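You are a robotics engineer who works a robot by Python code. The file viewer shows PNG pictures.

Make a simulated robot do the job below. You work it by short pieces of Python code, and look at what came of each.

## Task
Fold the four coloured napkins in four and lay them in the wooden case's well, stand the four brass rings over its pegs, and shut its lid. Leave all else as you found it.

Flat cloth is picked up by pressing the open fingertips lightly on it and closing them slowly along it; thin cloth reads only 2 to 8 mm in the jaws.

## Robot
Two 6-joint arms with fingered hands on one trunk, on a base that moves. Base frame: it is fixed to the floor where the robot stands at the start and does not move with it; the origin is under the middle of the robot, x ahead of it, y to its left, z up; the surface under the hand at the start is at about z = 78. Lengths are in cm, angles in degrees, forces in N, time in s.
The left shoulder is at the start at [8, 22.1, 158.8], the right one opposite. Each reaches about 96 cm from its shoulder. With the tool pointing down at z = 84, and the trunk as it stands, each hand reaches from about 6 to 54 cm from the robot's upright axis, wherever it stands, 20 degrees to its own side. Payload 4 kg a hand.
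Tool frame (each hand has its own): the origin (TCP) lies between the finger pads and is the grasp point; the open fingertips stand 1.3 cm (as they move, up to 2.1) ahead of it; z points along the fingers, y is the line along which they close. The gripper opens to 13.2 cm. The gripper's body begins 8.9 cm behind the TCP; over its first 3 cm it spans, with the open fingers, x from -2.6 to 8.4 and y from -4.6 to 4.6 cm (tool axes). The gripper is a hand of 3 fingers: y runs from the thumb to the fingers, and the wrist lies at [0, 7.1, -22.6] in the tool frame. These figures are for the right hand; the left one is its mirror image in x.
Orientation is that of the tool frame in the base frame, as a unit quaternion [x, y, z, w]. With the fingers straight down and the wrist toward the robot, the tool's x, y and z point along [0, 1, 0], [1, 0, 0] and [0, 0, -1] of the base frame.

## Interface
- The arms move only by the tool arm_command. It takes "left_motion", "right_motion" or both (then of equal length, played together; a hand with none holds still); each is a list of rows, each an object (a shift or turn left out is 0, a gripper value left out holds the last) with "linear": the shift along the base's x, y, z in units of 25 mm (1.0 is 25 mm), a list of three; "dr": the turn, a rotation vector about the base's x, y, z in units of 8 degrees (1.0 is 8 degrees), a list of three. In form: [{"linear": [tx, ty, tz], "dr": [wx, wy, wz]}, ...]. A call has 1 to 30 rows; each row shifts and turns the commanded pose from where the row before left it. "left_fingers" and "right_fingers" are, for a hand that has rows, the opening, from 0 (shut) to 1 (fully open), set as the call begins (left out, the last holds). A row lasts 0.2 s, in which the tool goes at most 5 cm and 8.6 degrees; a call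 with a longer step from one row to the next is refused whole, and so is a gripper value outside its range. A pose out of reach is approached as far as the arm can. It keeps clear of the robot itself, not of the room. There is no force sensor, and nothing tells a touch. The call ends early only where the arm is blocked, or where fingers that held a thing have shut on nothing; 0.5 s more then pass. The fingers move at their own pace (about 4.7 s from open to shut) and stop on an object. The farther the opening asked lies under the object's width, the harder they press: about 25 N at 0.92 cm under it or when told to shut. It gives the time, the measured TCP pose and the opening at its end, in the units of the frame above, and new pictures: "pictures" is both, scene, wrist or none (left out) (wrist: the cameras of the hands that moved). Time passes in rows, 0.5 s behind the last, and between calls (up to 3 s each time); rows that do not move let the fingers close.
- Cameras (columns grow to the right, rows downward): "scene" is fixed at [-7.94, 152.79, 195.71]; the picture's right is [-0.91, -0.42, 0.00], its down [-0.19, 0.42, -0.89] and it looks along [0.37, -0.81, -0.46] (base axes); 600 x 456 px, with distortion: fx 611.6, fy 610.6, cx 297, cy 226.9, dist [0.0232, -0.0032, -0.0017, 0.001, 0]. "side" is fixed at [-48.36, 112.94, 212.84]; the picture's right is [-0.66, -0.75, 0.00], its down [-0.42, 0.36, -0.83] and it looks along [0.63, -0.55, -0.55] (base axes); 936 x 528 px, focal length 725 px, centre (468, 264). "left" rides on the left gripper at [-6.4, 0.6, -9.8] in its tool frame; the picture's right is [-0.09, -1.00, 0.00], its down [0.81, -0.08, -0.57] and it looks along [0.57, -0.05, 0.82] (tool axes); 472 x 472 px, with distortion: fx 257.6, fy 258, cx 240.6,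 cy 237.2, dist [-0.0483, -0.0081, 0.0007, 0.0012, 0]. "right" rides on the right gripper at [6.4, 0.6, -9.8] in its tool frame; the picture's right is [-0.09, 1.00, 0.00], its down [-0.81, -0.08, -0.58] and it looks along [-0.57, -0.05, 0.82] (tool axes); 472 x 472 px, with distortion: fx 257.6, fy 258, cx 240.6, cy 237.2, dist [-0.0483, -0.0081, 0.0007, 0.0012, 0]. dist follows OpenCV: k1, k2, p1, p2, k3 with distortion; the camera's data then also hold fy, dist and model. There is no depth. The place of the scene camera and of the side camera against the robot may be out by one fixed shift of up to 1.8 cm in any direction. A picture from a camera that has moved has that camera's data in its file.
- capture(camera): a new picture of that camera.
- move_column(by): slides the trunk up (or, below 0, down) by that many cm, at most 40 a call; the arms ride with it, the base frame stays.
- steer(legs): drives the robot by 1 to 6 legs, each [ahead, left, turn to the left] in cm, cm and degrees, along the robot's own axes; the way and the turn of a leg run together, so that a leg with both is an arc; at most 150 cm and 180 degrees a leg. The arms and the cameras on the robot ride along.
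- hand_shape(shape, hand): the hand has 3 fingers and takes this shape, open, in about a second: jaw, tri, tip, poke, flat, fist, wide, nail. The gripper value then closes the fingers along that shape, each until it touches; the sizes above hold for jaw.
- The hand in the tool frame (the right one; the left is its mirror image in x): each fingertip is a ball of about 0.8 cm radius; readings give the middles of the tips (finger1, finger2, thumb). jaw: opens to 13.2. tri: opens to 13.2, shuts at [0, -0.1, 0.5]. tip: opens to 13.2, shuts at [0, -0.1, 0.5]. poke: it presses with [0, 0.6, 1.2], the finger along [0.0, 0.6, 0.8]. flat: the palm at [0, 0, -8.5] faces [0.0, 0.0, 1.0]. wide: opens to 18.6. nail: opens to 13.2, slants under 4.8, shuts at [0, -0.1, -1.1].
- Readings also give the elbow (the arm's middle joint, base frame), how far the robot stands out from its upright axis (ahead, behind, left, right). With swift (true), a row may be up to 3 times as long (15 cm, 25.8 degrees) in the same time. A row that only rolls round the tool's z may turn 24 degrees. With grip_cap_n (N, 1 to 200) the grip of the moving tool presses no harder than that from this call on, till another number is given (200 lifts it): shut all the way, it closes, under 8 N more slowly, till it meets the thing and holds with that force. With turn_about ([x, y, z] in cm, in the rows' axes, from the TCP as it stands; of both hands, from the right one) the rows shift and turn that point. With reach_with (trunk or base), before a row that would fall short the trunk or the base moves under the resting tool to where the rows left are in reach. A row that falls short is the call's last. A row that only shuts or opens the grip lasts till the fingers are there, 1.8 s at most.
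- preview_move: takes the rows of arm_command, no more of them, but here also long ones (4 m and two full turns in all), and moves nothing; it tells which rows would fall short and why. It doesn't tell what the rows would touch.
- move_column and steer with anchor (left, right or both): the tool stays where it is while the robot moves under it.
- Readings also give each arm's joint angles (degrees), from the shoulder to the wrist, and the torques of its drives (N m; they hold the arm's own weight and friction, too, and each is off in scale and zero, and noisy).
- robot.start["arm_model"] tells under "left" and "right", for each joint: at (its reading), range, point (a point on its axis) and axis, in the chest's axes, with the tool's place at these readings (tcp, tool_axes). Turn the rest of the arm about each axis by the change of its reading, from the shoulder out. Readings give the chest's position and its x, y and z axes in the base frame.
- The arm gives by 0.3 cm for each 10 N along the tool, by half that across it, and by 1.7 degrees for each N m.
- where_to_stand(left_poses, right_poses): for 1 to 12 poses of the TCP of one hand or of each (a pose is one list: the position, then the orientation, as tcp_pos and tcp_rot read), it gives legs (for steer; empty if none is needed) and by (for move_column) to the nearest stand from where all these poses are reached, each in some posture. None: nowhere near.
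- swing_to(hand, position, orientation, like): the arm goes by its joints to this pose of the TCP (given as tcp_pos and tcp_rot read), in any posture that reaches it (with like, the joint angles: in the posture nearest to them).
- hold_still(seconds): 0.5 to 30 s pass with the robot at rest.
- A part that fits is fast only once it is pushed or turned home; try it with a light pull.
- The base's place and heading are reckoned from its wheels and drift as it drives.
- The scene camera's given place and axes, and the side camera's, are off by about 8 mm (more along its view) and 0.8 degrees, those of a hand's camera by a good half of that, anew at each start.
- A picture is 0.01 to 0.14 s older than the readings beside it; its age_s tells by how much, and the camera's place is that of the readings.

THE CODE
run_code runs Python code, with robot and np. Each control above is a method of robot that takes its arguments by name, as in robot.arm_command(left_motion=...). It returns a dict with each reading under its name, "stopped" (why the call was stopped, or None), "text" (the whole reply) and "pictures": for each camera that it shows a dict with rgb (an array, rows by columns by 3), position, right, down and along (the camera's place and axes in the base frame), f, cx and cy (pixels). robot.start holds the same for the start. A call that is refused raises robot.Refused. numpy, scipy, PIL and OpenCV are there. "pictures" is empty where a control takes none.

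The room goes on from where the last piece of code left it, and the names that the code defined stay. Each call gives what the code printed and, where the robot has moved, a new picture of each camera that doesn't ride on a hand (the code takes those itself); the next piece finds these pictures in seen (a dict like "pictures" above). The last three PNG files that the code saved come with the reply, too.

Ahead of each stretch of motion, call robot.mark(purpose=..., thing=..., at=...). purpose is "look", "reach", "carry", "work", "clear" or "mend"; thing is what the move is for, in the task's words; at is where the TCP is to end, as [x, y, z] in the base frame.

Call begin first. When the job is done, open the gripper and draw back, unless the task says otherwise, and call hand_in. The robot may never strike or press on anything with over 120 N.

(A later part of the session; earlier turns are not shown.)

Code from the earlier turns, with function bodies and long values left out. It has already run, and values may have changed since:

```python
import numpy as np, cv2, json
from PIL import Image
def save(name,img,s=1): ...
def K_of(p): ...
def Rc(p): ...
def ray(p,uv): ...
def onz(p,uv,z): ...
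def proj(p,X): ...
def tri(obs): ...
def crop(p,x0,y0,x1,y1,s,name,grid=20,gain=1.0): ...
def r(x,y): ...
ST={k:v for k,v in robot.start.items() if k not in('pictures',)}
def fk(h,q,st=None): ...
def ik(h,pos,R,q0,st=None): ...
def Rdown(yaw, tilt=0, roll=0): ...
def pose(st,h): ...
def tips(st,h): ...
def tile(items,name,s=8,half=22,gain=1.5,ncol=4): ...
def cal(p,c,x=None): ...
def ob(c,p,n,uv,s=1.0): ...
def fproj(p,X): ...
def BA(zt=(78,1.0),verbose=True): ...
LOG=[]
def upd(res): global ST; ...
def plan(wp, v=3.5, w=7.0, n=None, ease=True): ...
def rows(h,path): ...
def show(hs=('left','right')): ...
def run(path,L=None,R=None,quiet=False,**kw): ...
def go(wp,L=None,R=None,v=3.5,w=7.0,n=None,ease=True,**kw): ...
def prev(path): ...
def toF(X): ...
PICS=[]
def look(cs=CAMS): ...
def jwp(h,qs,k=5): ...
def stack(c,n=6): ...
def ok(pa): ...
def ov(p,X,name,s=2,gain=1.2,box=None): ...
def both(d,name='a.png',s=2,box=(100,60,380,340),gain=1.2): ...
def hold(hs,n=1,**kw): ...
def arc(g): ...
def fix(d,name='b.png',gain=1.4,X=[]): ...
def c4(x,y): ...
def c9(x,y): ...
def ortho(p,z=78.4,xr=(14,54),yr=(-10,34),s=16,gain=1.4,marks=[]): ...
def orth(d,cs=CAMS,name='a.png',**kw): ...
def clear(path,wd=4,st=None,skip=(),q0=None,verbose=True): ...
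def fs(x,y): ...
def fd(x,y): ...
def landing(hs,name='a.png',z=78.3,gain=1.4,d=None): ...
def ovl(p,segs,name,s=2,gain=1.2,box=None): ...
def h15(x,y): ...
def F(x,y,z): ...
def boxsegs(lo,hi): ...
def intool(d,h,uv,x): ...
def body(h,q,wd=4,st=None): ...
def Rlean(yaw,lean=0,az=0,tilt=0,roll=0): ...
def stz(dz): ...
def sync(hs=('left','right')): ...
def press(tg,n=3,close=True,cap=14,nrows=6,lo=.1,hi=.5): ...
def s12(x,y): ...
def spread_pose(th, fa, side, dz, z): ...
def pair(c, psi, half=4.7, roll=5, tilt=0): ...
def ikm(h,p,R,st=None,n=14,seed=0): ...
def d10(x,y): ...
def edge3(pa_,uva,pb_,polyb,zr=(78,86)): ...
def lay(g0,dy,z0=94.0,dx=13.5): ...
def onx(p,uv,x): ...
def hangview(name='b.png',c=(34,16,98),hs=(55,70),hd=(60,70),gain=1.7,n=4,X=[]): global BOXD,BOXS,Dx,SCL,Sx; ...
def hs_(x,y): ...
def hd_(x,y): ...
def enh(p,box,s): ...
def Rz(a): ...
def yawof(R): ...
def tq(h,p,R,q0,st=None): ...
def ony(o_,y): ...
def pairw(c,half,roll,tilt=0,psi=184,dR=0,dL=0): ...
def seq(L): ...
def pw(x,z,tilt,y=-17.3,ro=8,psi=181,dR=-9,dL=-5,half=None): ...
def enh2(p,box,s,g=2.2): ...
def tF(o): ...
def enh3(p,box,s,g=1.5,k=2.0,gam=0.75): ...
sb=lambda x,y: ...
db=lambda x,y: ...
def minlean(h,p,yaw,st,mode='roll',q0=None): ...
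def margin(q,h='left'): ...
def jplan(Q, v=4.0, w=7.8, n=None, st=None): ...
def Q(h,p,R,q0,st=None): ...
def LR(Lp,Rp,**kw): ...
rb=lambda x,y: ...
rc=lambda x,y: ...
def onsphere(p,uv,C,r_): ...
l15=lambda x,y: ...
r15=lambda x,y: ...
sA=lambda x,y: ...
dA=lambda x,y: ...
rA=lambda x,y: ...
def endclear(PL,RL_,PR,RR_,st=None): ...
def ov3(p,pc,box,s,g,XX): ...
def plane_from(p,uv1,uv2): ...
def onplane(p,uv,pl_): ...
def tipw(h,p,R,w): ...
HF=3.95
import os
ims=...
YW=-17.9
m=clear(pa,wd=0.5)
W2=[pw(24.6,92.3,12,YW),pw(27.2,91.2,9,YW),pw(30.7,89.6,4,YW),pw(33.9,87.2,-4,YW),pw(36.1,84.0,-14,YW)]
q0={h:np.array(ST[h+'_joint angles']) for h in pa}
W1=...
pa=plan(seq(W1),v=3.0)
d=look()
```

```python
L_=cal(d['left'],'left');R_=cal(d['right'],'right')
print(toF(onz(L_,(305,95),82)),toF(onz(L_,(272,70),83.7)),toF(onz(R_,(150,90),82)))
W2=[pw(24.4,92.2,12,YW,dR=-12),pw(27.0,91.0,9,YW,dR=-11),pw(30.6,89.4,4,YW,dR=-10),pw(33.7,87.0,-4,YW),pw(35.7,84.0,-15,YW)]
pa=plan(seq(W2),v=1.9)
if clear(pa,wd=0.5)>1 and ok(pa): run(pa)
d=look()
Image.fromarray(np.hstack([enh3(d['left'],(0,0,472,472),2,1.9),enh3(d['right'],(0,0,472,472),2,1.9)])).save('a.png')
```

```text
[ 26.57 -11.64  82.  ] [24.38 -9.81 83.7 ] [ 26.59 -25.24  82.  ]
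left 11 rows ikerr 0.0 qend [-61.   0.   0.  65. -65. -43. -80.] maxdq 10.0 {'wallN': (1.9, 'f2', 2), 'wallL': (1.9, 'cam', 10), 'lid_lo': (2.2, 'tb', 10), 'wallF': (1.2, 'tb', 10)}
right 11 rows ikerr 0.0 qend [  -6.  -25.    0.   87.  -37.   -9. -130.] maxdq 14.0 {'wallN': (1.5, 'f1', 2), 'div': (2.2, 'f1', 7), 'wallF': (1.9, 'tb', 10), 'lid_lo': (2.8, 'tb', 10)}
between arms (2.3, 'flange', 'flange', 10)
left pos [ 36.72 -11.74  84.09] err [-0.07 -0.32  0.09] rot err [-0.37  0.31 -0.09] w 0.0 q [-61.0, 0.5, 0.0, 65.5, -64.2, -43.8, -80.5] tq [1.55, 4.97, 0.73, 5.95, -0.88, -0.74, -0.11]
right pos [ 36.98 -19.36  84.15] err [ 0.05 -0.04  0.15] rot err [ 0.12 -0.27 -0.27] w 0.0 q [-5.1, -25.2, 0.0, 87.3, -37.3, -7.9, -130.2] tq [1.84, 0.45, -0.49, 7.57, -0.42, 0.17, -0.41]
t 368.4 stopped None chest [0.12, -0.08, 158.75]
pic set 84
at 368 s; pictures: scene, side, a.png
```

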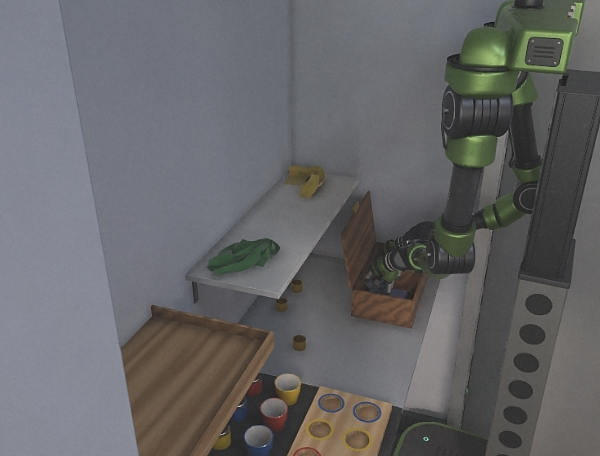

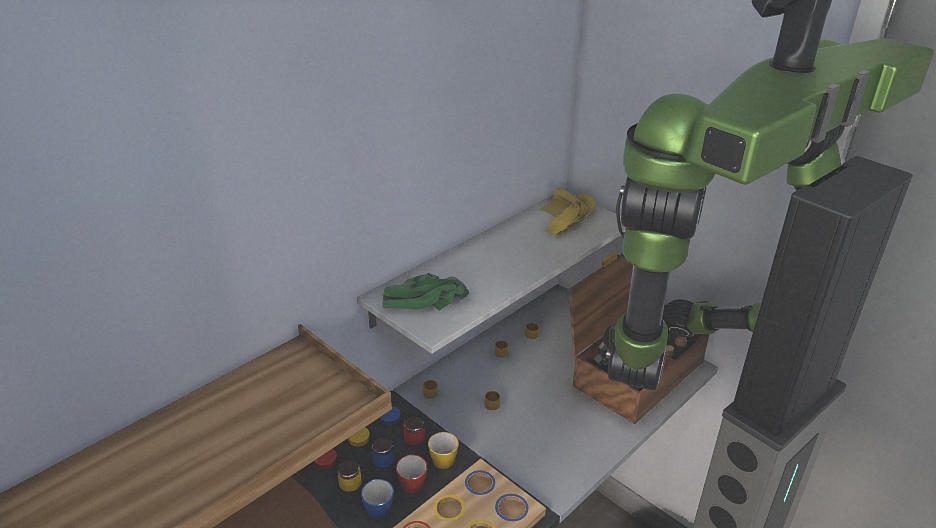

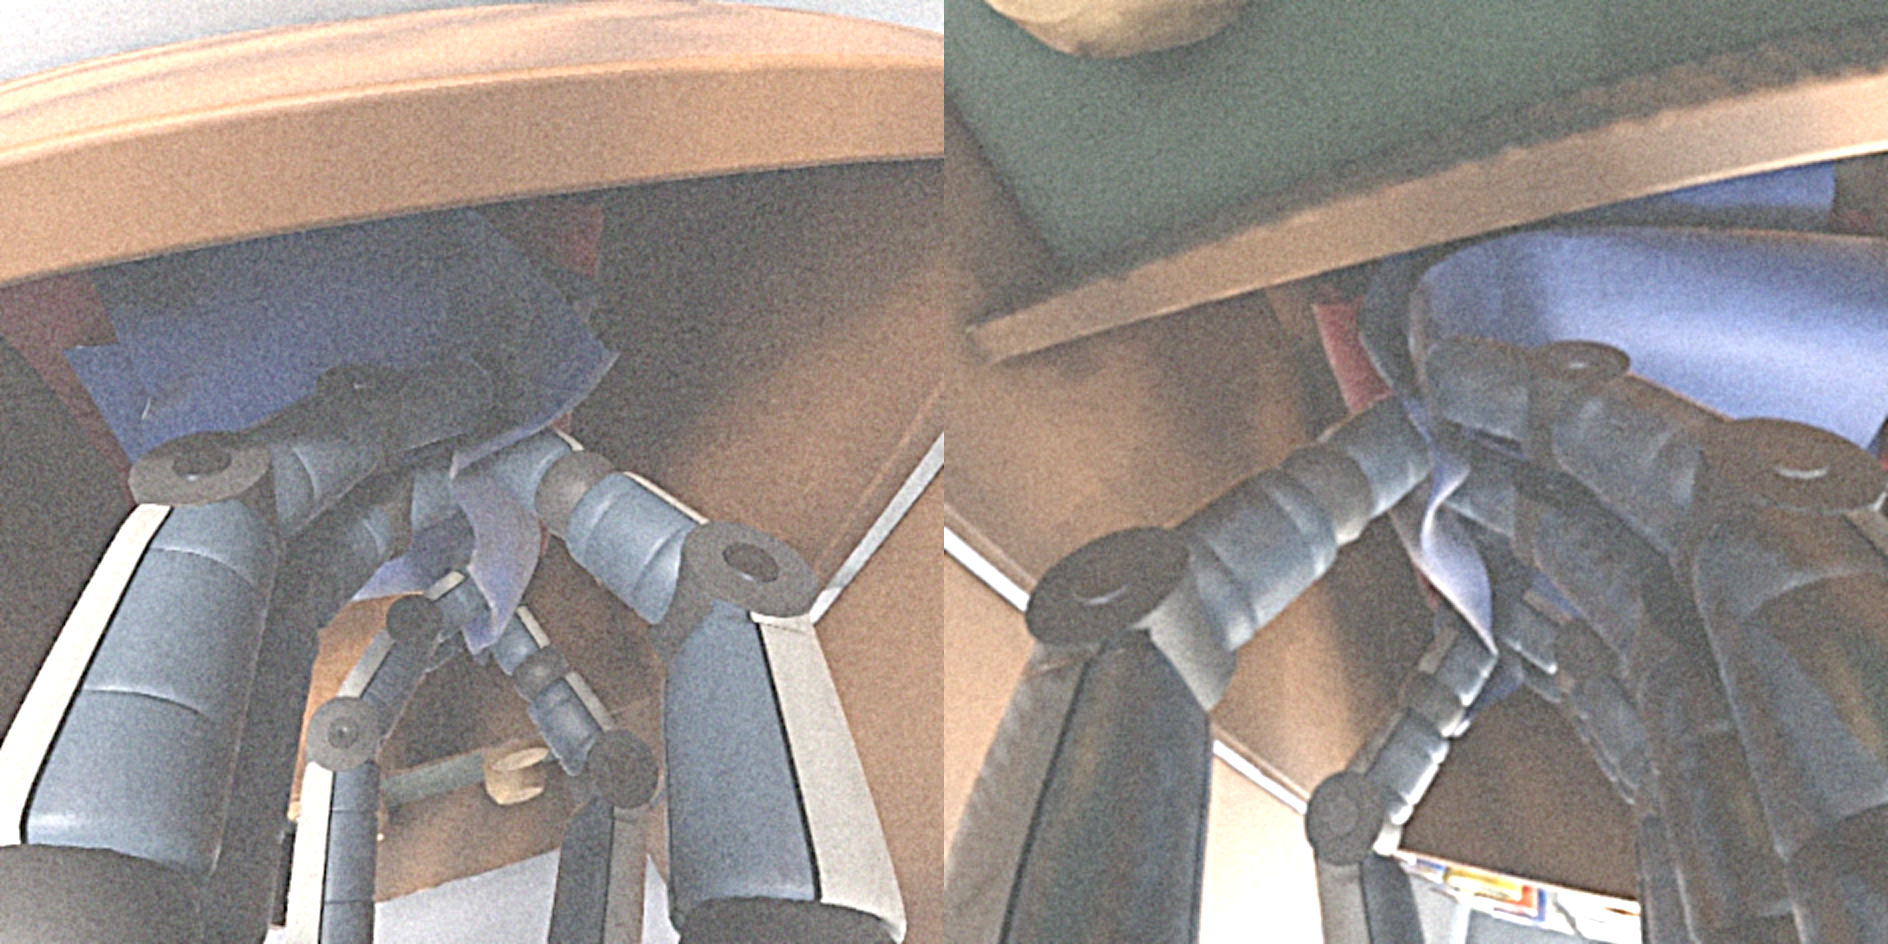

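```python
robot.mark(purpose='clear',thing='blue napkin',at=list(F(32.5,YW,97)))
hold(['left','right'],4,L=2.3,R=2.3,quiet=True)
W3=[pw(35.6,86.6,-15,YW),pw(34.4,91.5,-10,YW),pw(32.5,98,-4,YW+.5,half=4.8)]
pa=plan(seq(W3),v=2.8)
if clear(pa,wd=2.4)>.6 and ok(pa): run(pa)
d=look()
Image.fromarray(np.hstack([enh3(d['left'],(0,0,472,472),2,1.7),enh3(d['right'],(0,0,472,472),2,1.7)])).save('a.png')
orth(d,['left','right'],'b.png',xr=(20,46),yr=(-30,-2),s=26,z=81.3,gain=2.2)
```

```text
left 7 rows ikerr 0.0 qend [ -59.   -7.    0.  102.  -34.  -64. -116.] maxdq 8.0 {'wallL': (2.4, 'f2', 0), 'lid_lo': (1.7, 'tb', 0), 'wallF': (1.2, 'th', 0)}
right 7 rows ikerr 0.0 qend [  -2.  -33.    0.  120.   -1.  -43. -167.] maxdq 12.0 {'div': (2.4, 'f1', 0), 'lid_lo': (2.3, 'tb', 0), 'wallF': (1.8, 'th', 0)}
between arms (2.3, 'flange', 'flange', 2)
left pos [ 33.42 -10.42  98.01] err [-0.13 -0.13  0.01] rot err [-0.3   0.16  0.11] w 2.27 q [-59.3, -7.4, 0.0, 101.7, -34.3, -64.6, -115.0] tq [0.47, 7.21, 0.81, 8.46, -0.53, 0.39, 0.23]
right pos [ 33.73 -19.81  98.13] err [0.01 0.08 0.13] rot err [ 0.39 -0.36  0.06] w 2.48 q [-1.0, -33.3, 0.0, 120.5, 0.1, -42.2, -168.3] tq [1.18, -0.71, -0.41, 8.94, 0.17, 0.52, 0.02]
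t 372.8 stopped None chest [0.1, -0.08, 158.75]
pic set 85
at 373 s; pictures: scene, side, a.png, b.png
```

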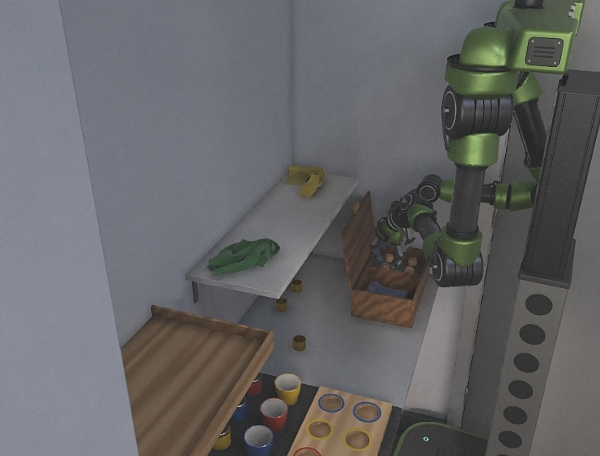

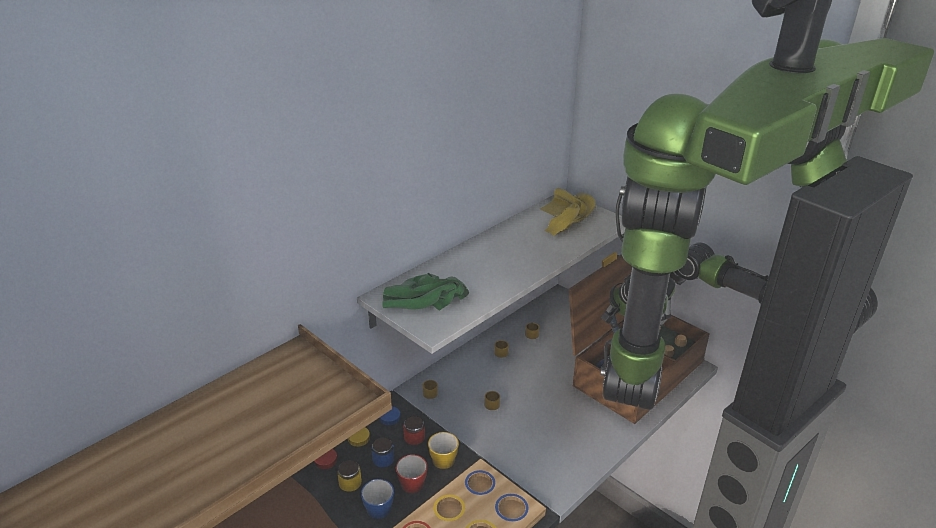

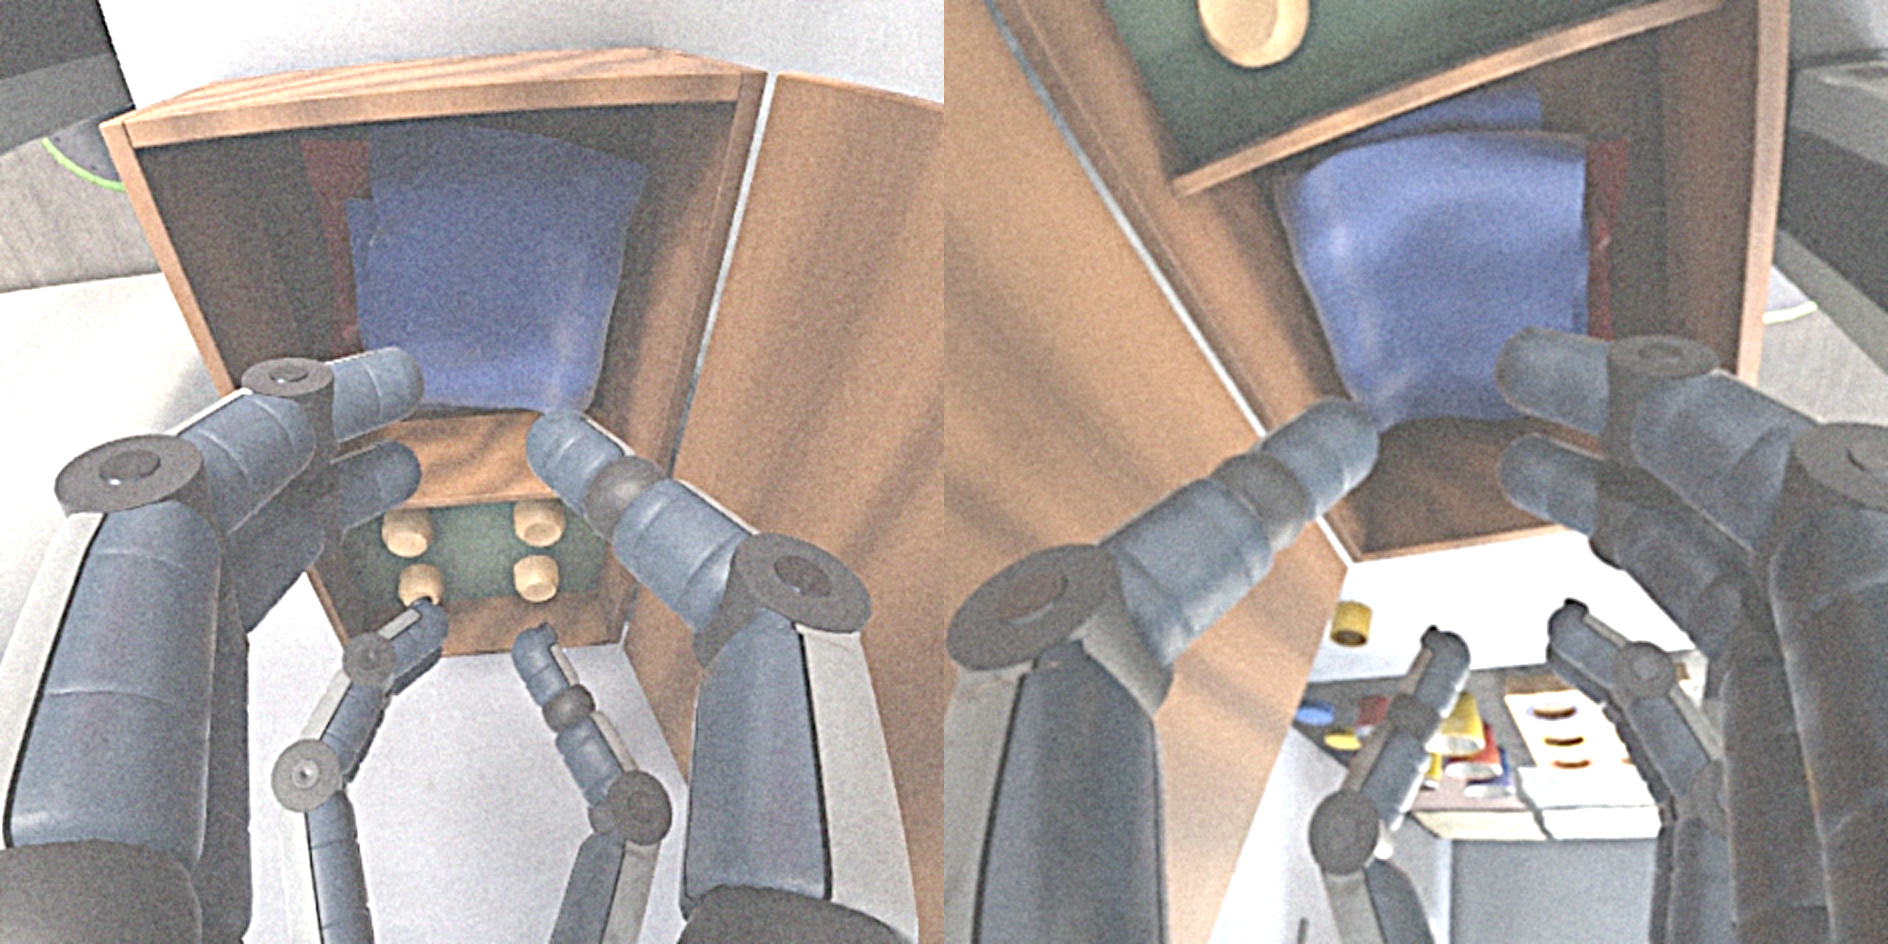

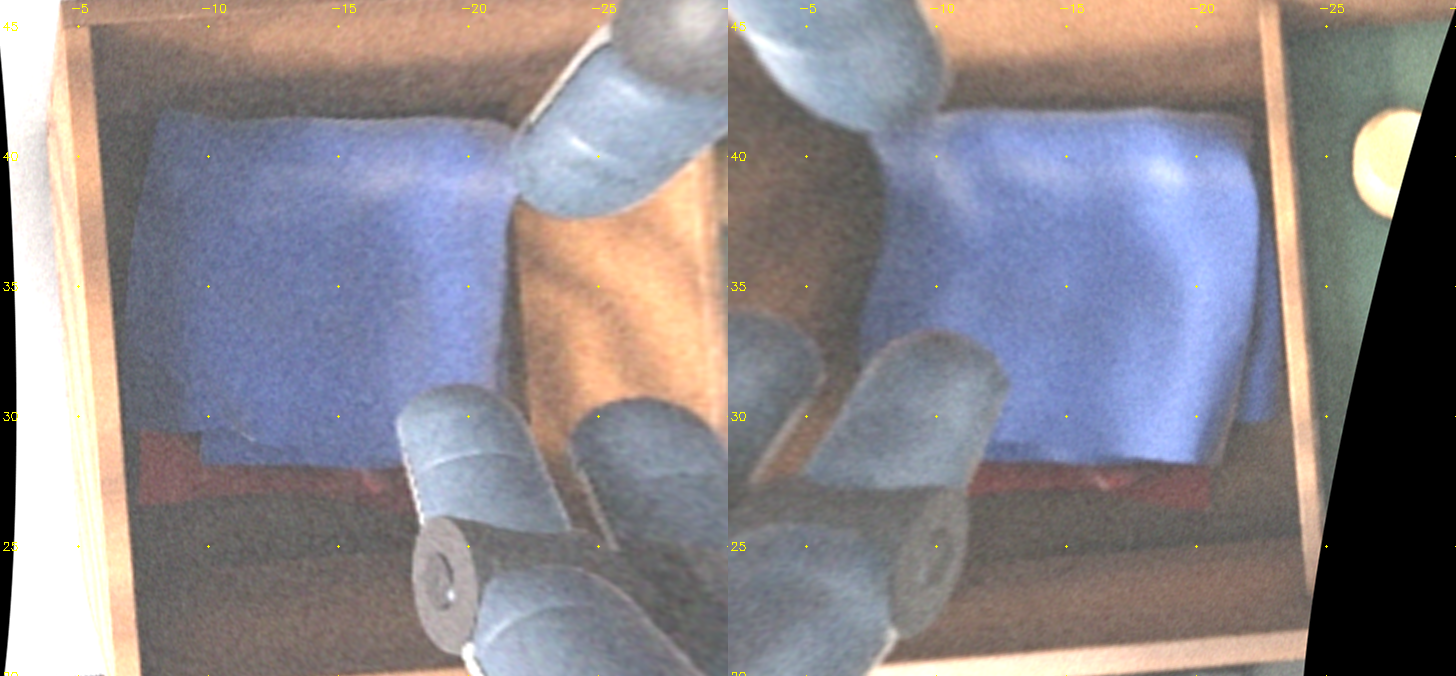

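```python
ps=stack('scene',16);pd=stack('side',16);S_=cal(ps,'scene');D_=cal(pd,'side')
a=enh3(ps,(195,225,295,285),9,2.0,k=2.2);b=enh3(pd,(375,260,480,320),9,2.0,k=2.2)
a2=enh3(ps,(270,150,370,210),9,1.6,k=2.2);b2=enh3(pd,(520,180,625,240),9,1.6,k=2.2)
Image.fromarray(np.vstack([np.hstack([a,b]),np.hstack([a2,b2])])).save('a.png')
orth({'scene':ps,'side':pd},['scene','side'],'b.png',xr=(42,80),yr=(15,48),s=22,z=113.2,gain=2.2)
# stored hand pictures that show the green napkin
for i,p in enumerate(PICS):
    for h in('left','right'):
        if h in p and p[h]['position'][2]>116:
            uv=proj(p[h],[[58,30,113.5]])[0];c=(np.array([58,30,113.5])-p[h]['position'])
            if c@p[h]['along']>0 and 0<uv[0]<472 and 0<uv[1]<472: print(i,h,uv.round(0),np.linalg.norm(c).round(0),p[h]['position'])
```

```text
21 left [249. 115.] 23.0 [ 56.6   33.87 135.96]
22 left [250. 116.] 23.0 [ 56.62  33.91 135.92]
23 left [254. 120.] 20.0 [ 56.58  33.86 133.43]
24 left [254. 120.] 20.0 [ 56.61  33.85 133.42]
25 left [254. 120.] 20.0 [ 56.6   33.87 133.41]
26 left [254. 120.] 20.0 [ 56.62  33.84 133.41]
29 left [254. 120.] 20.0 [ 56.59  33.85 133.42]
30 left [254. 120.] 20.0 [ 56.61  33.85 133.41]
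32 left [254. 120.] 20.0 [ 56.59  33.84 133.43]
41 left [292. 237.] 35.0 [ 26.82  15.24 120.22]
54 left [190. 392.] 40.0 [ 36.7   -3.01 121.01]
55 left [194. 442.] 38.0 [ 41.99  -3.65 118.29]
56 left [176. 413.] 38.0 [ 38.33  -2.48 118.07]
57 left [197. 418.] 38.0 [ 40.22  -3.07 119.88]
58 left [198. 409.] 38.0 [ 39.49  -2.87 120.49]
at 373 s; pictures: a.png, b.png
```

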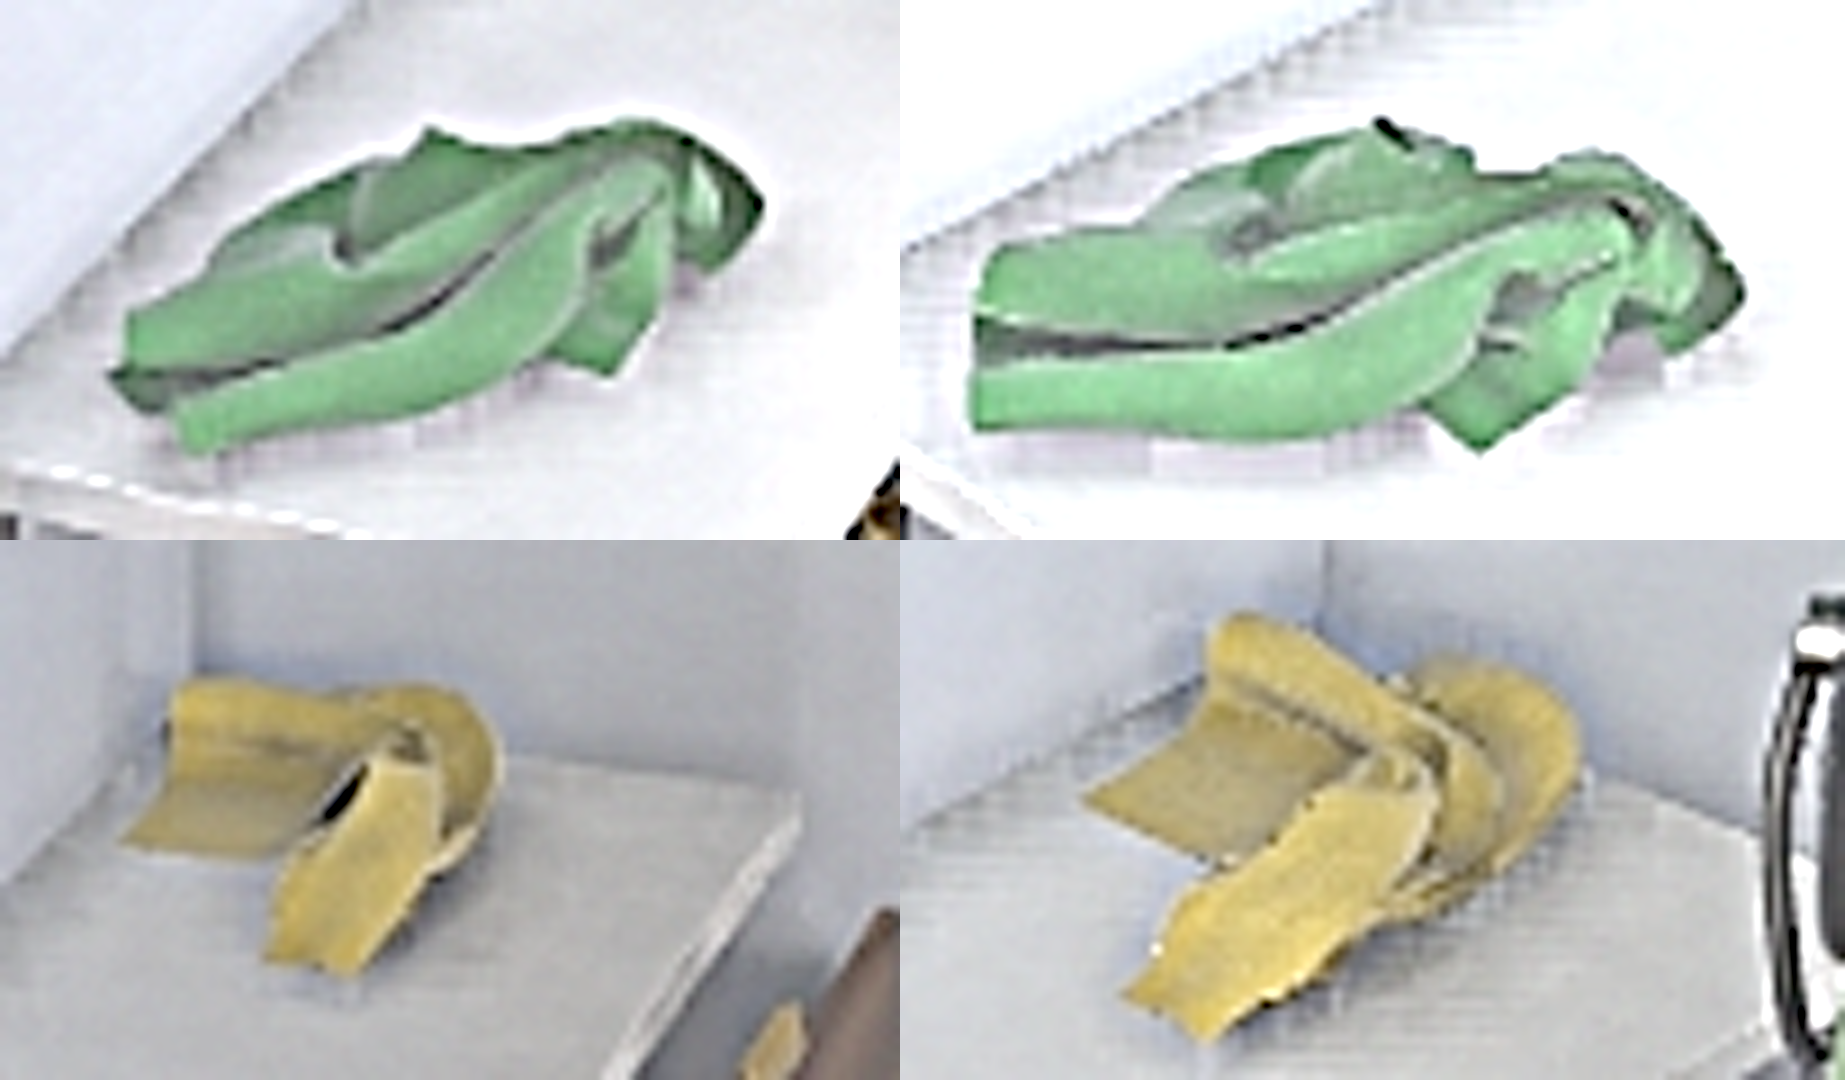

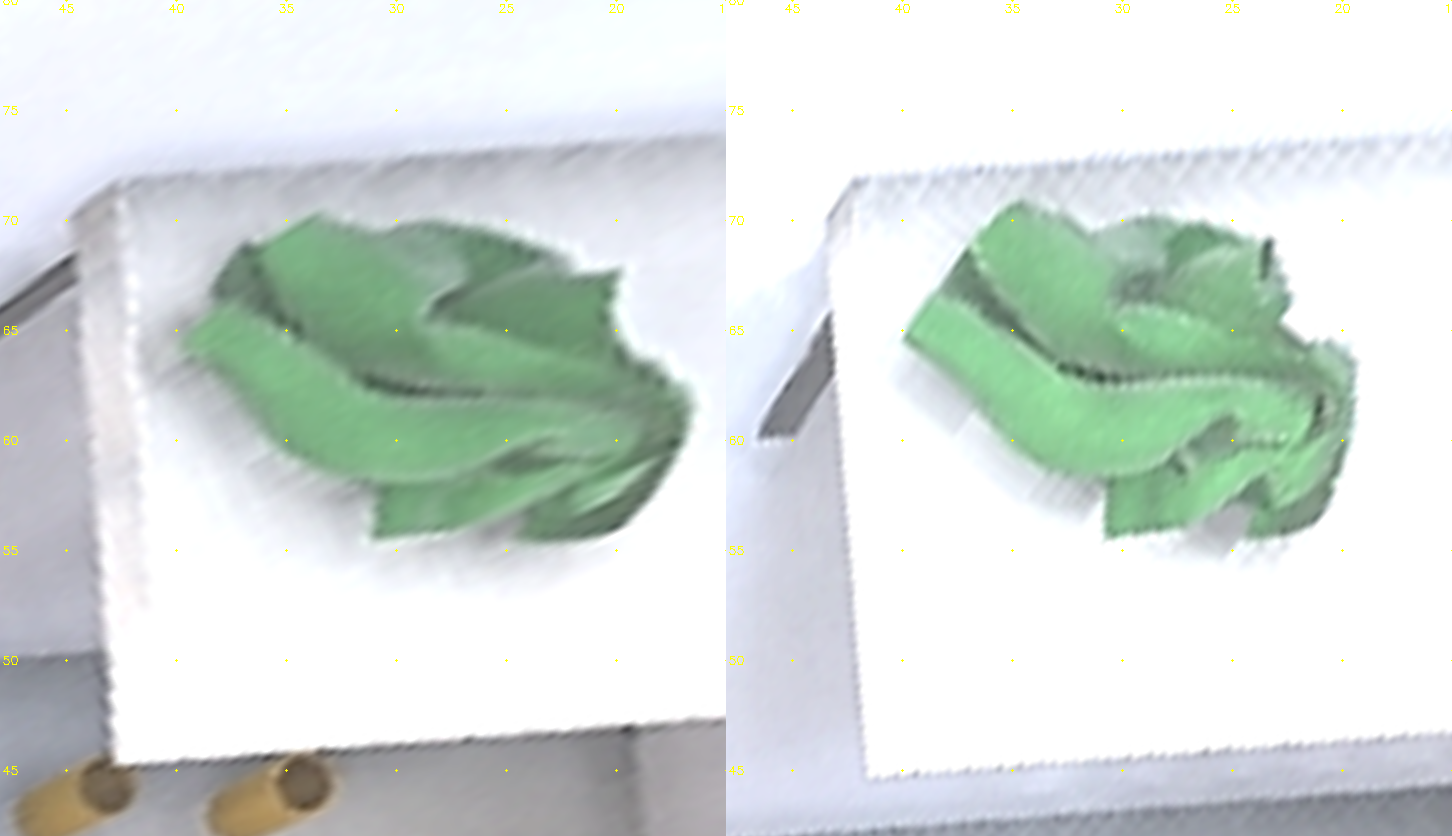

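```python
p=dict(PICS[24]['left']);p['rgb']=np.mean([PICS[i]['left']['rgb'] for i in (23,24,25,26,29,30,32)],axis=0).round().astype(np.uint8)
Image.fromarray(enh3(p,(100,0,440,280),5,1.5,k=2.0)).save('a.png')
PG=p
Image.fromarray(np.hstack([ortho(cal(p,'left'),z=113.2,xr=(44,74),yr=(15,45),s=30,gain=1.8),ortho(cal(PICS[41]['left'],'left'),z=113.2,xr=(44,74),yr=(15,45),s=30,gain=1.8)])).save('b.png')
for i,s in enumerate(LOG):
    T,R=pose(s,'left')
    if 205<s['time']<262: print(i,s['time'],T.round(1),np.round(s['left_joint angles']),s['left_gripper_width'],'R',pose(s,'right')[0].round(1),np.round(s['right_joint angles']),s['right_gripper_width'])
```

```text
70 205.4 [ 33.6 -10.   96.9] [ -59.   -8.    0.  104.  -34.  -67. -117.] 2.59 R [ 33.7 -20.2  96.9] [   0.  -33.    0.  123.    1.  -46. -170.] 2.41
71 206.5 [ 33.6 -10.   99.4] [ -59.   -8.    0.  104.  -34.  -67. -117.] 2.59 R [ 33.7 -20.1  99.4] [   0.  -33.    0.  123.    1.  -46. -170.] 2.41
72 213.2 [ 45.    1.8 114.3] [ -36.   -8.    0.  127.   -4. -109.   22.] 5.47 R [ 32.  -7. 102.] [   9.  -30.    0.  112.   54. -101.    0.] 2.95
73 214.9 [ 50.4   1.1 112.5] [ -32.   -2.    0.  118.   -4. -106.   19.] 5.47 R [ 32.  -7. 102.] [   9.  -30.    0.  112.   54. -101.    0.] 2.95
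74 216.0 [ 50.3   1.1 111.6] [ -32.   -3.    0.  116.   -4. -104.   19.] 5.47 R [ 32.  -7. 102.] [   9.  -30.    0.  112.   54. -101.    0.] 2.95
75 216.7 [ 50.3   1.1 111.4] [ -32.   -3.    0.  116.   -4. -104.   19.] 5.58 R [ 32.  -7. 102.] [   9.  -30.    0.  112.   54. -101.    0.] 2.95
76 218.2 [ 46.7   2.3 111.4] [ -33.   -8.    0.  122.   -4. -104.   20.] 5.47 R [ 32.  -7. 102.] [   9.  -30.    0.  112.   54. -101.    0.] 2.95
77 219.7 [ 48.6   1.7 113.2] [ -32.   -4.    0.  121.   -4. -107.   19.] 2.7 R [ 32.  -7. 102.] [   9.  -30.    0.  112.   54. -101.    0.] 2.95
78 221.4 [ 47.8   1.9 113.8] [ -33.   -5.    0.  123.   -4. -108.   20.] 0.0 R [ 32.  -7. 102.] [   9.  -30.    0.  112.   54. -101.    0.] 2.95
79 227.4 [ 34.   18.3 117.4] [  11.  -16.    0.  144.   41. -102.  142.] 0.0 R [ 32.   -6.9 102. ] [   9.  -30.    0.  112.   54. -101.    0.] 2.95
80 234.0 [ 34.   18.3 117.4] [  11.  -16.    0.  144.   41. -102.  142.] 0.0 R [ 30.5   2.5 100.1] [-10. -26.   0.  96.  75. -85.  -7.] 2.95
81 236.1 [ 34.   18.3 117.4] [  11.  -16.    0.  144.   41. -102.  142.] 0.0 R [ 30.5   2.5 100.1] [ -9. -26.   0.  96.  75. -85.  -7.] 2.95
82 237.5 [ 34.   18.3 117.4] [  11.  -16.    0.  144.   41. -102.  142.] 0.0 R [33.4  8.4 95.4] [-24. -17.   0.  80.  82. -71. -10.] 2.95
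83 238.8 [ 34.   18.3 117.4] [  11.  -16.    0.  144.   41. -102.  142.] 0.0 R [35.1 12.4 93.8] [-30. -10.   0.  72.  85. -65. -11.] 2.95
84 240.7 [ 34.   18.3 117.4] [  11.  -16.    0.  144.   41. -102.  142.] 0.0 R [36.9 14.7 94.3] [-35.  -8.   0.  71.  88. -58.  -9.] 2.95
85 242.7 [ 34.   18.3 117.4] [  11.  -16.    0.  144.   41. -102.  142.] 0.0 R [36.6 14.3 95. ] [-35. -10.   0.  74.  88. -58.  -8.] 0.0
86 250.4 [ 21.8   4.4 107.7] [-47. -33.   0. 138.  23. -78. 125.] 0.0 R [ 44.    6.  107.4] [-37.  -2.   0. 112. -16. -99. -54.] 0.0
87 256.5 [21.4 17.8 89.9] [ -7. -38.   0. 111.  30. -74.  67.] 0.0 R [43.5 19.5 89.8] [-54.  23.   0.  51. -23. -83. -31.] 0.0
88 259.5 [22.9  6.1 80.7] [-50. -17.   0.  83.  21. -59. 105.] 0.0 R [45.1  8.5 80.7] [-43.  17.   0.  43. -27. -64. -32.] 0.0
89 260.2 [22.9  5.5 80.5] [-51. -16.   0.  82.  21. -58. 106.] 0.0 R [45.2  7.9 80.5] [-43.  16.   0.  43. -27. -64. -33.] 0.0
90 261.6 [22.9  5.5 80.5] [-51. -16.   0.  82.  21. -58. 106.] 3.82 R [45.2  7.9 80.5] [-43.  16.   0.  43. -28. -64. -33.] 3.64
at 373 s; pictures: a.png, b.png
```

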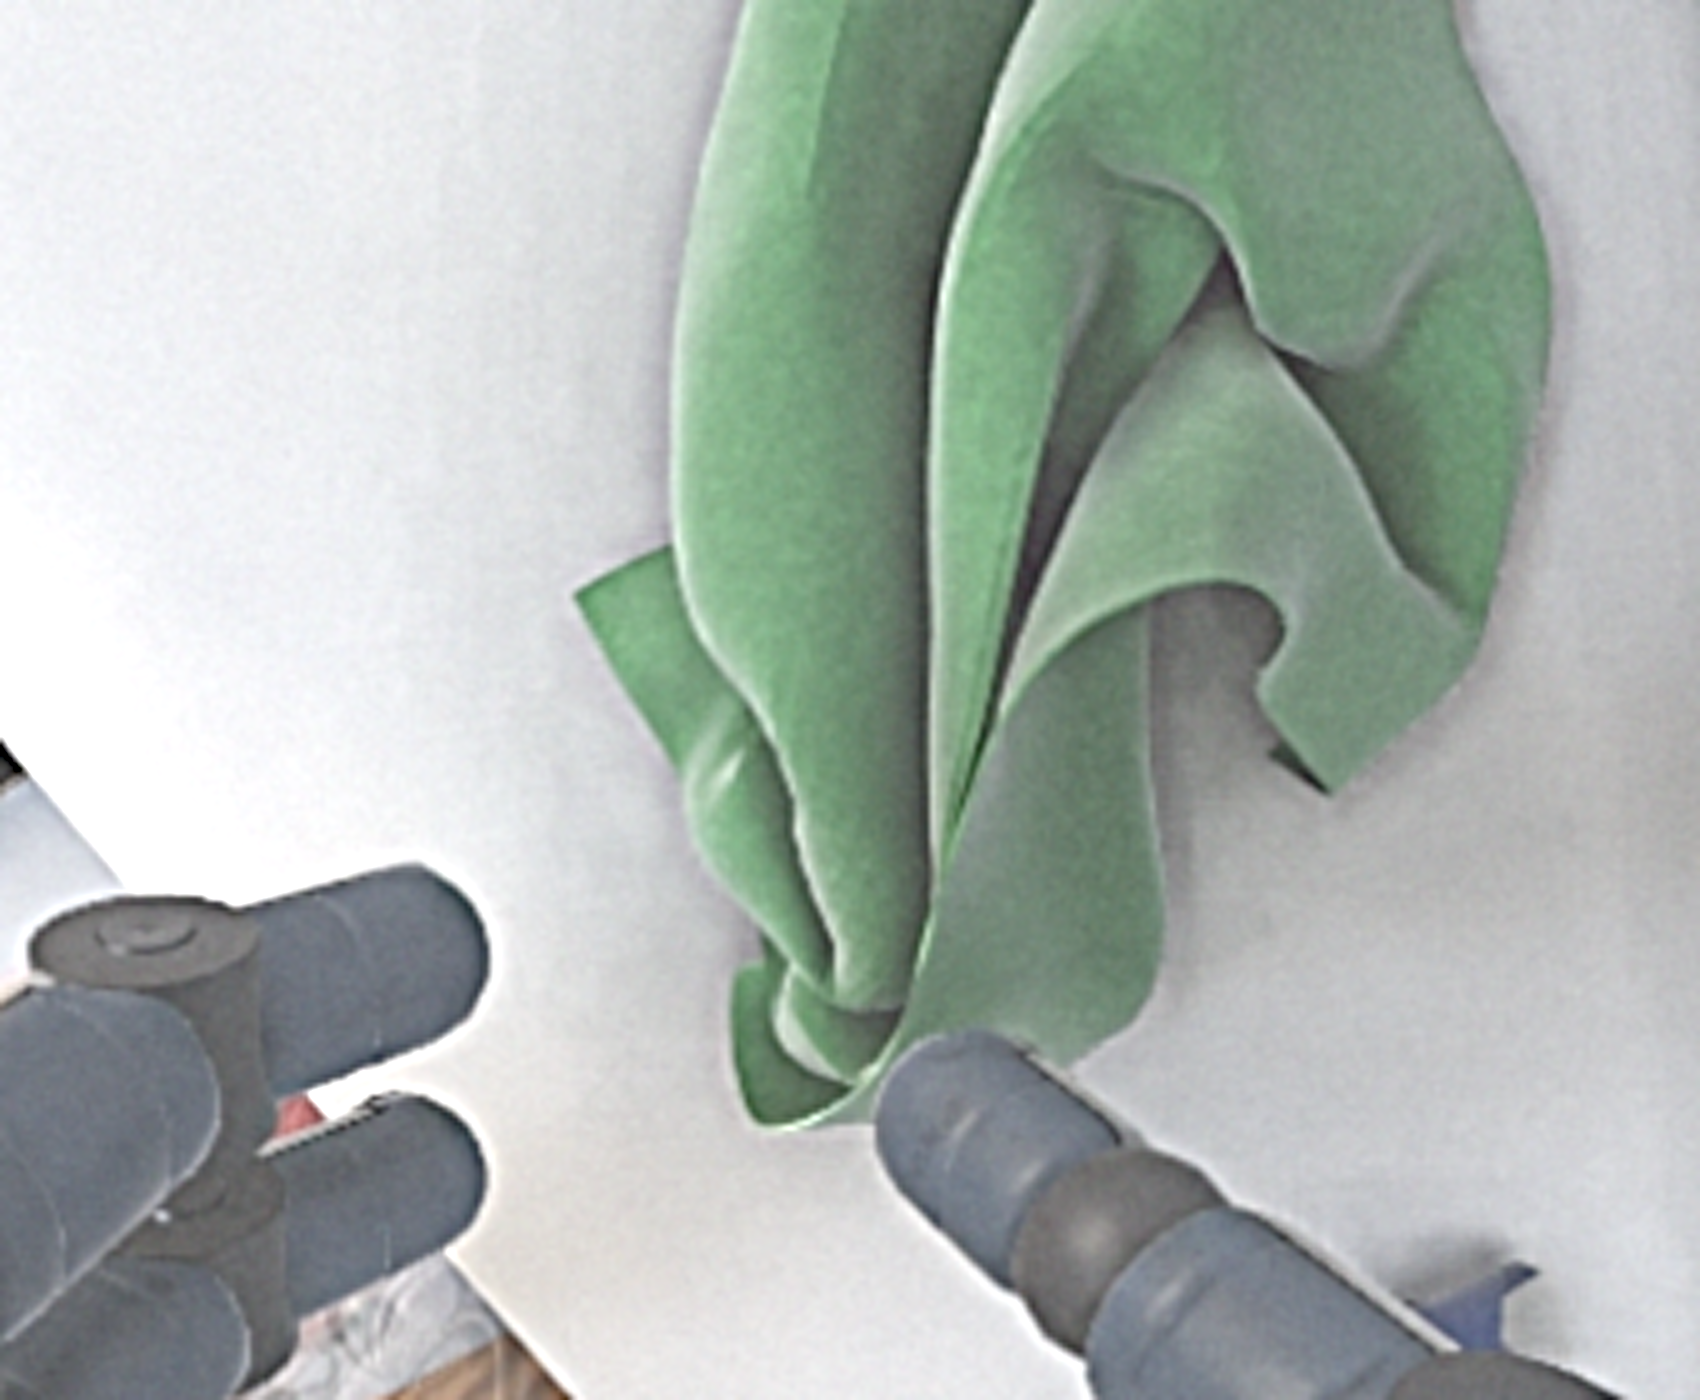

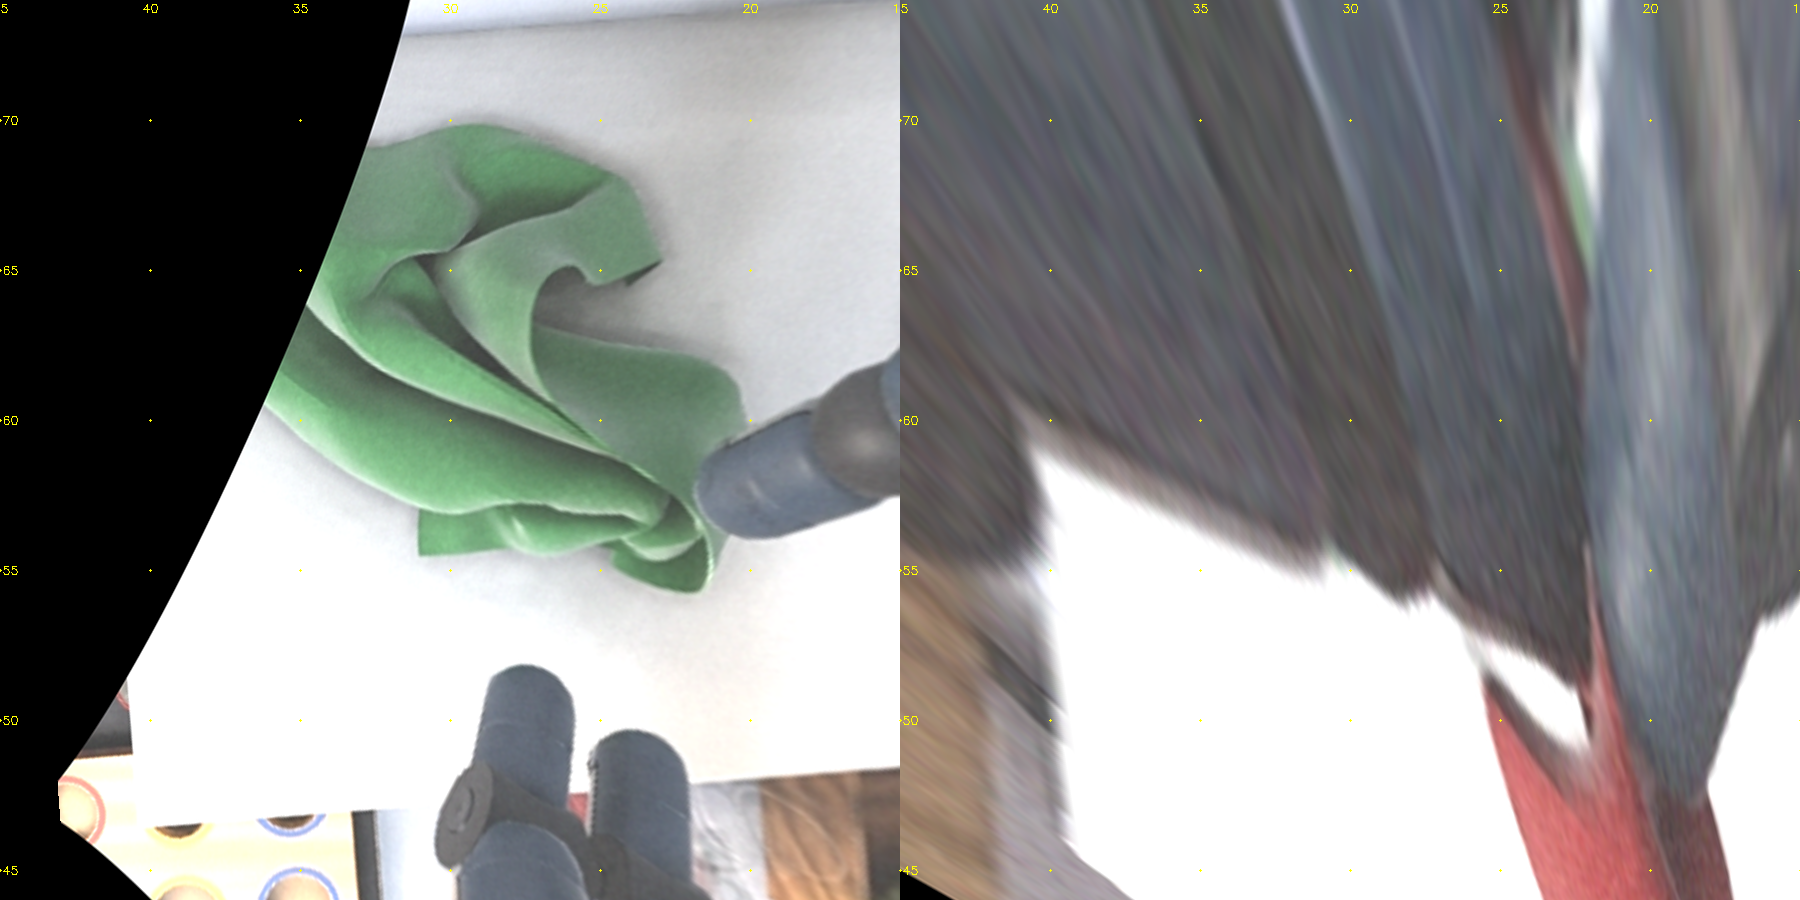

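```python
for i,s in enumerate(LOG):
    T,R=pose(s,'left');T2,R2=pose(s,'right')
    if 276<s['time']<337: print(i,s['time'],'L',T.round(1),R[:,1].round(2),R[:,2].round(2),s['left_gripper_width'],'R',T2.round(1),R2[:,1].round(2),R2[:,2].round(2),s['right_gripper_width'])
print([(i,p['st']['time']) for i,p in enumerate(PICS) if 'st' in p and 205<p['st']['time']<337])
```

```text
95 276.1 L [33.3 14.7 79.6] [-1.   -0.08 -0.  ] [ 0.01 -0.09 -1.  ] 0.0 R [33.9  6.8 79.6] [-1.   -0.07 -0.01] [-0.    0.09 -1.  ] 0.0
96 278.8 L [33.2 13.3 97.1] [-1.   -0.08 -0.05] [ 0.05 -0.1  -0.99] 0.0 R [33.8  5.2 97.2] [-1.   -0.07 -0.05] [ 0.05  0.11 -0.99] 0.0
97 280.6 L [33.2 13.3 97.1] [-1.   -0.07 -0.05] [ 0.05 -0.1  -0.99] 3.02 R [33.8  5.2 97.2] [-1.   -0.07 -0.05] [ 0.05  0.11 -0.99] 0.0
98 285.3 L [31.  21.9 99.1] [ 0.57 -0.71  0.41] [ 0.58  0.   -0.81] 3.02 R [ 40.    9.  109.1] [-0.74  0.67 -0.04] [ 0.19  0.15 -0.97] 0.0
99 289.9 L [ 30.   13.9 101.1] [ 0.03  1.   -0.  ] [ 0.79 -0.03 -0.62] 3.02 R [ 41.9  10.1 109.1] [-0.17  0.97  0.14] [ 0.47  0.21 -0.86] 0.0
100 292.5 L [36.2 12.4 99.6] [0.19 0.98 0.03] [ 0.81 -0.14 -0.57] 3.02 R [ 42.   10.  109.1] [-0.17  0.97  0.14] [ 0.47  0.21 -0.86] 0.0
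101 294.0 L [38.9  9.1 99. ] [0.19 0.98 0.03] [ 0.81 -0.14 -0.57] 3.02 R [ 42.   10.1 109.1] [-0.17  0.97  0.14] [ 0.47  0.21 -0.86] 0.0
102 297.9 L [38.9  9.1 99.1] [0.19 0.98 0.03] [ 0.81 -0.14 -0.57] 0.0 R [ 42.   10.1 109.1] [-0.17  0.97  0.14] [ 0.47  0.21 -0.86] 0.0
103 299.8 L [ 36.8  16.5 104.7] [-0.02  1.    0.04] [ 0.64  0.04 -0.77] 0.0 R [ 42.   10.1 109.1] [-0.17  0.97  0.14] [ 0.47  0.21 -0.86] 0.0
104 301.1 L [ 36.8  16.5 104.7] [-0.02  1.    0.04] [ 0.64  0.05 -0.77] 0.0 R [ 41.9  10.1 109.1] [-0.17  0.97  0.14] [ 0.47  0.21 -0.86] 2.99
105 307.5 L [ 34.   18.2 117.4] [-0.79  0.61 -0.05] [-0.05 -0.15 -0.99] 0.0 R [30.4  2.  99.6] [ 0.85 -0.52 -0.  ] [ 0.49  0.8  -0.35] 2.95
106 310.6 L [ 34.   18.2 117.4] [-0.79  0.61 -0.05] [-0.05 -0.15 -0.99] 0.0 R [27.3 18.2 95.6] [ 0.66 -0.75  0.  ] [ 0.63  0.55 -0.55] 2.95
107 312.3 L [ 34.   18.3 117.4] [-0.79  0.61 -0.05] [-0.06 -0.15 -0.99] 0.0 R [32.1 20.8 94. ] [ 0.66 -0.75 -0.  ] [ 0.63  0.56 -0.55] 2.95
108 315.9 L [ 34.   18.3 117.4] [-0.79  0.61 -0.05] [-0.06 -0.15 -0.99] 0.0 R [32.1 20.7 94. ] [ 0.66 -0.75 -0.  ] [ 0.63  0.56 -0.55] 0.0
109 319.9 L [ 43.7   5.7 107.6] [-0.13  0.97  0.21] [ 0.52  0.25 -0.82] 0.0 R [ 21.9   4.4 107.7] [ 0.19 -0.92 -0.34] [ 0.12  0.36 -0.93] 0.0
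110 322.9 L [ 42.4   5.7 106.7] [-0.1   0.97  0.2 ] [ 0.26  0.22 -0.94] 0.0 R [ 21.3   4.5 106.9] [ 0.12 -0.92 -0.37] [ 0.06  0.37 -0.93] 0.0
111 324.0 L [ 42.4   5.7 106.7] [-0.1   0.97  0.2 ] [ 0.26  0.22 -0.94] 0.0 R [ 21.3   4.5 106.9] [ 0.12 -0.92 -0.37] [ 0.06  0.37 -0.93] 0.0
112 327.1 L [ 41.9  19.3 104.5] [-0.12  0.99 -0.09] [ 0.4  -0.04 -0.91] 0.0 R [ 20.9  18.  105.8] [ 0.11 -0.9  -0.42] [ 0.02  0.43 -0.9 ] 0.0
113 328.1 L [ 41.9  19.3 104.5] [-0.13  0.99 -0.09] [ 0.4  -0.04 -0.91] 0.0 R [ 20.9  18.  105.8] [ 0.11 -0.9  -0.42] [ 0.02  0.43 -0.9 ] 0.0
114 332.3 L [41.9  4.7 88.2] [-0.06  0.99 -0.08] [ 0.19 -0.07 -0.98] 0.0 R [20.9  3.5 89.6] [ 0.1  -0.99 -0.08] [ 0.    0.08 -1.  ] 0.0
115 336.1 L [43.3 14.1 80.9] [-0.02  0.87 -0.49] [ 0.07 -0.49 -0.87] 0.0 R [22.2 16.6 81. ] [ 0.12 -0.94  0.32] [-0.22 -0.34 -0.92] 0.0
[(53, 205.4), (54, 213.2), (55, 216.0), (56, 218.2), (57, 219.7), (58, 221.4), (59, 227.4), (60, 236.1), (61, 250.4), (62, 250.4), (63, 256.5), (64, 259.5), (65, 270.0), (66, 276.1), (67, 278.8), (68, 289.9), (69, 307.5), (70, 319.9), (71, 324.0), (72, 328.1), (73, 332.3), (74, 336.1), (75, 336.1)]
at 373 s; pictures: none, as the robot has not moved
```

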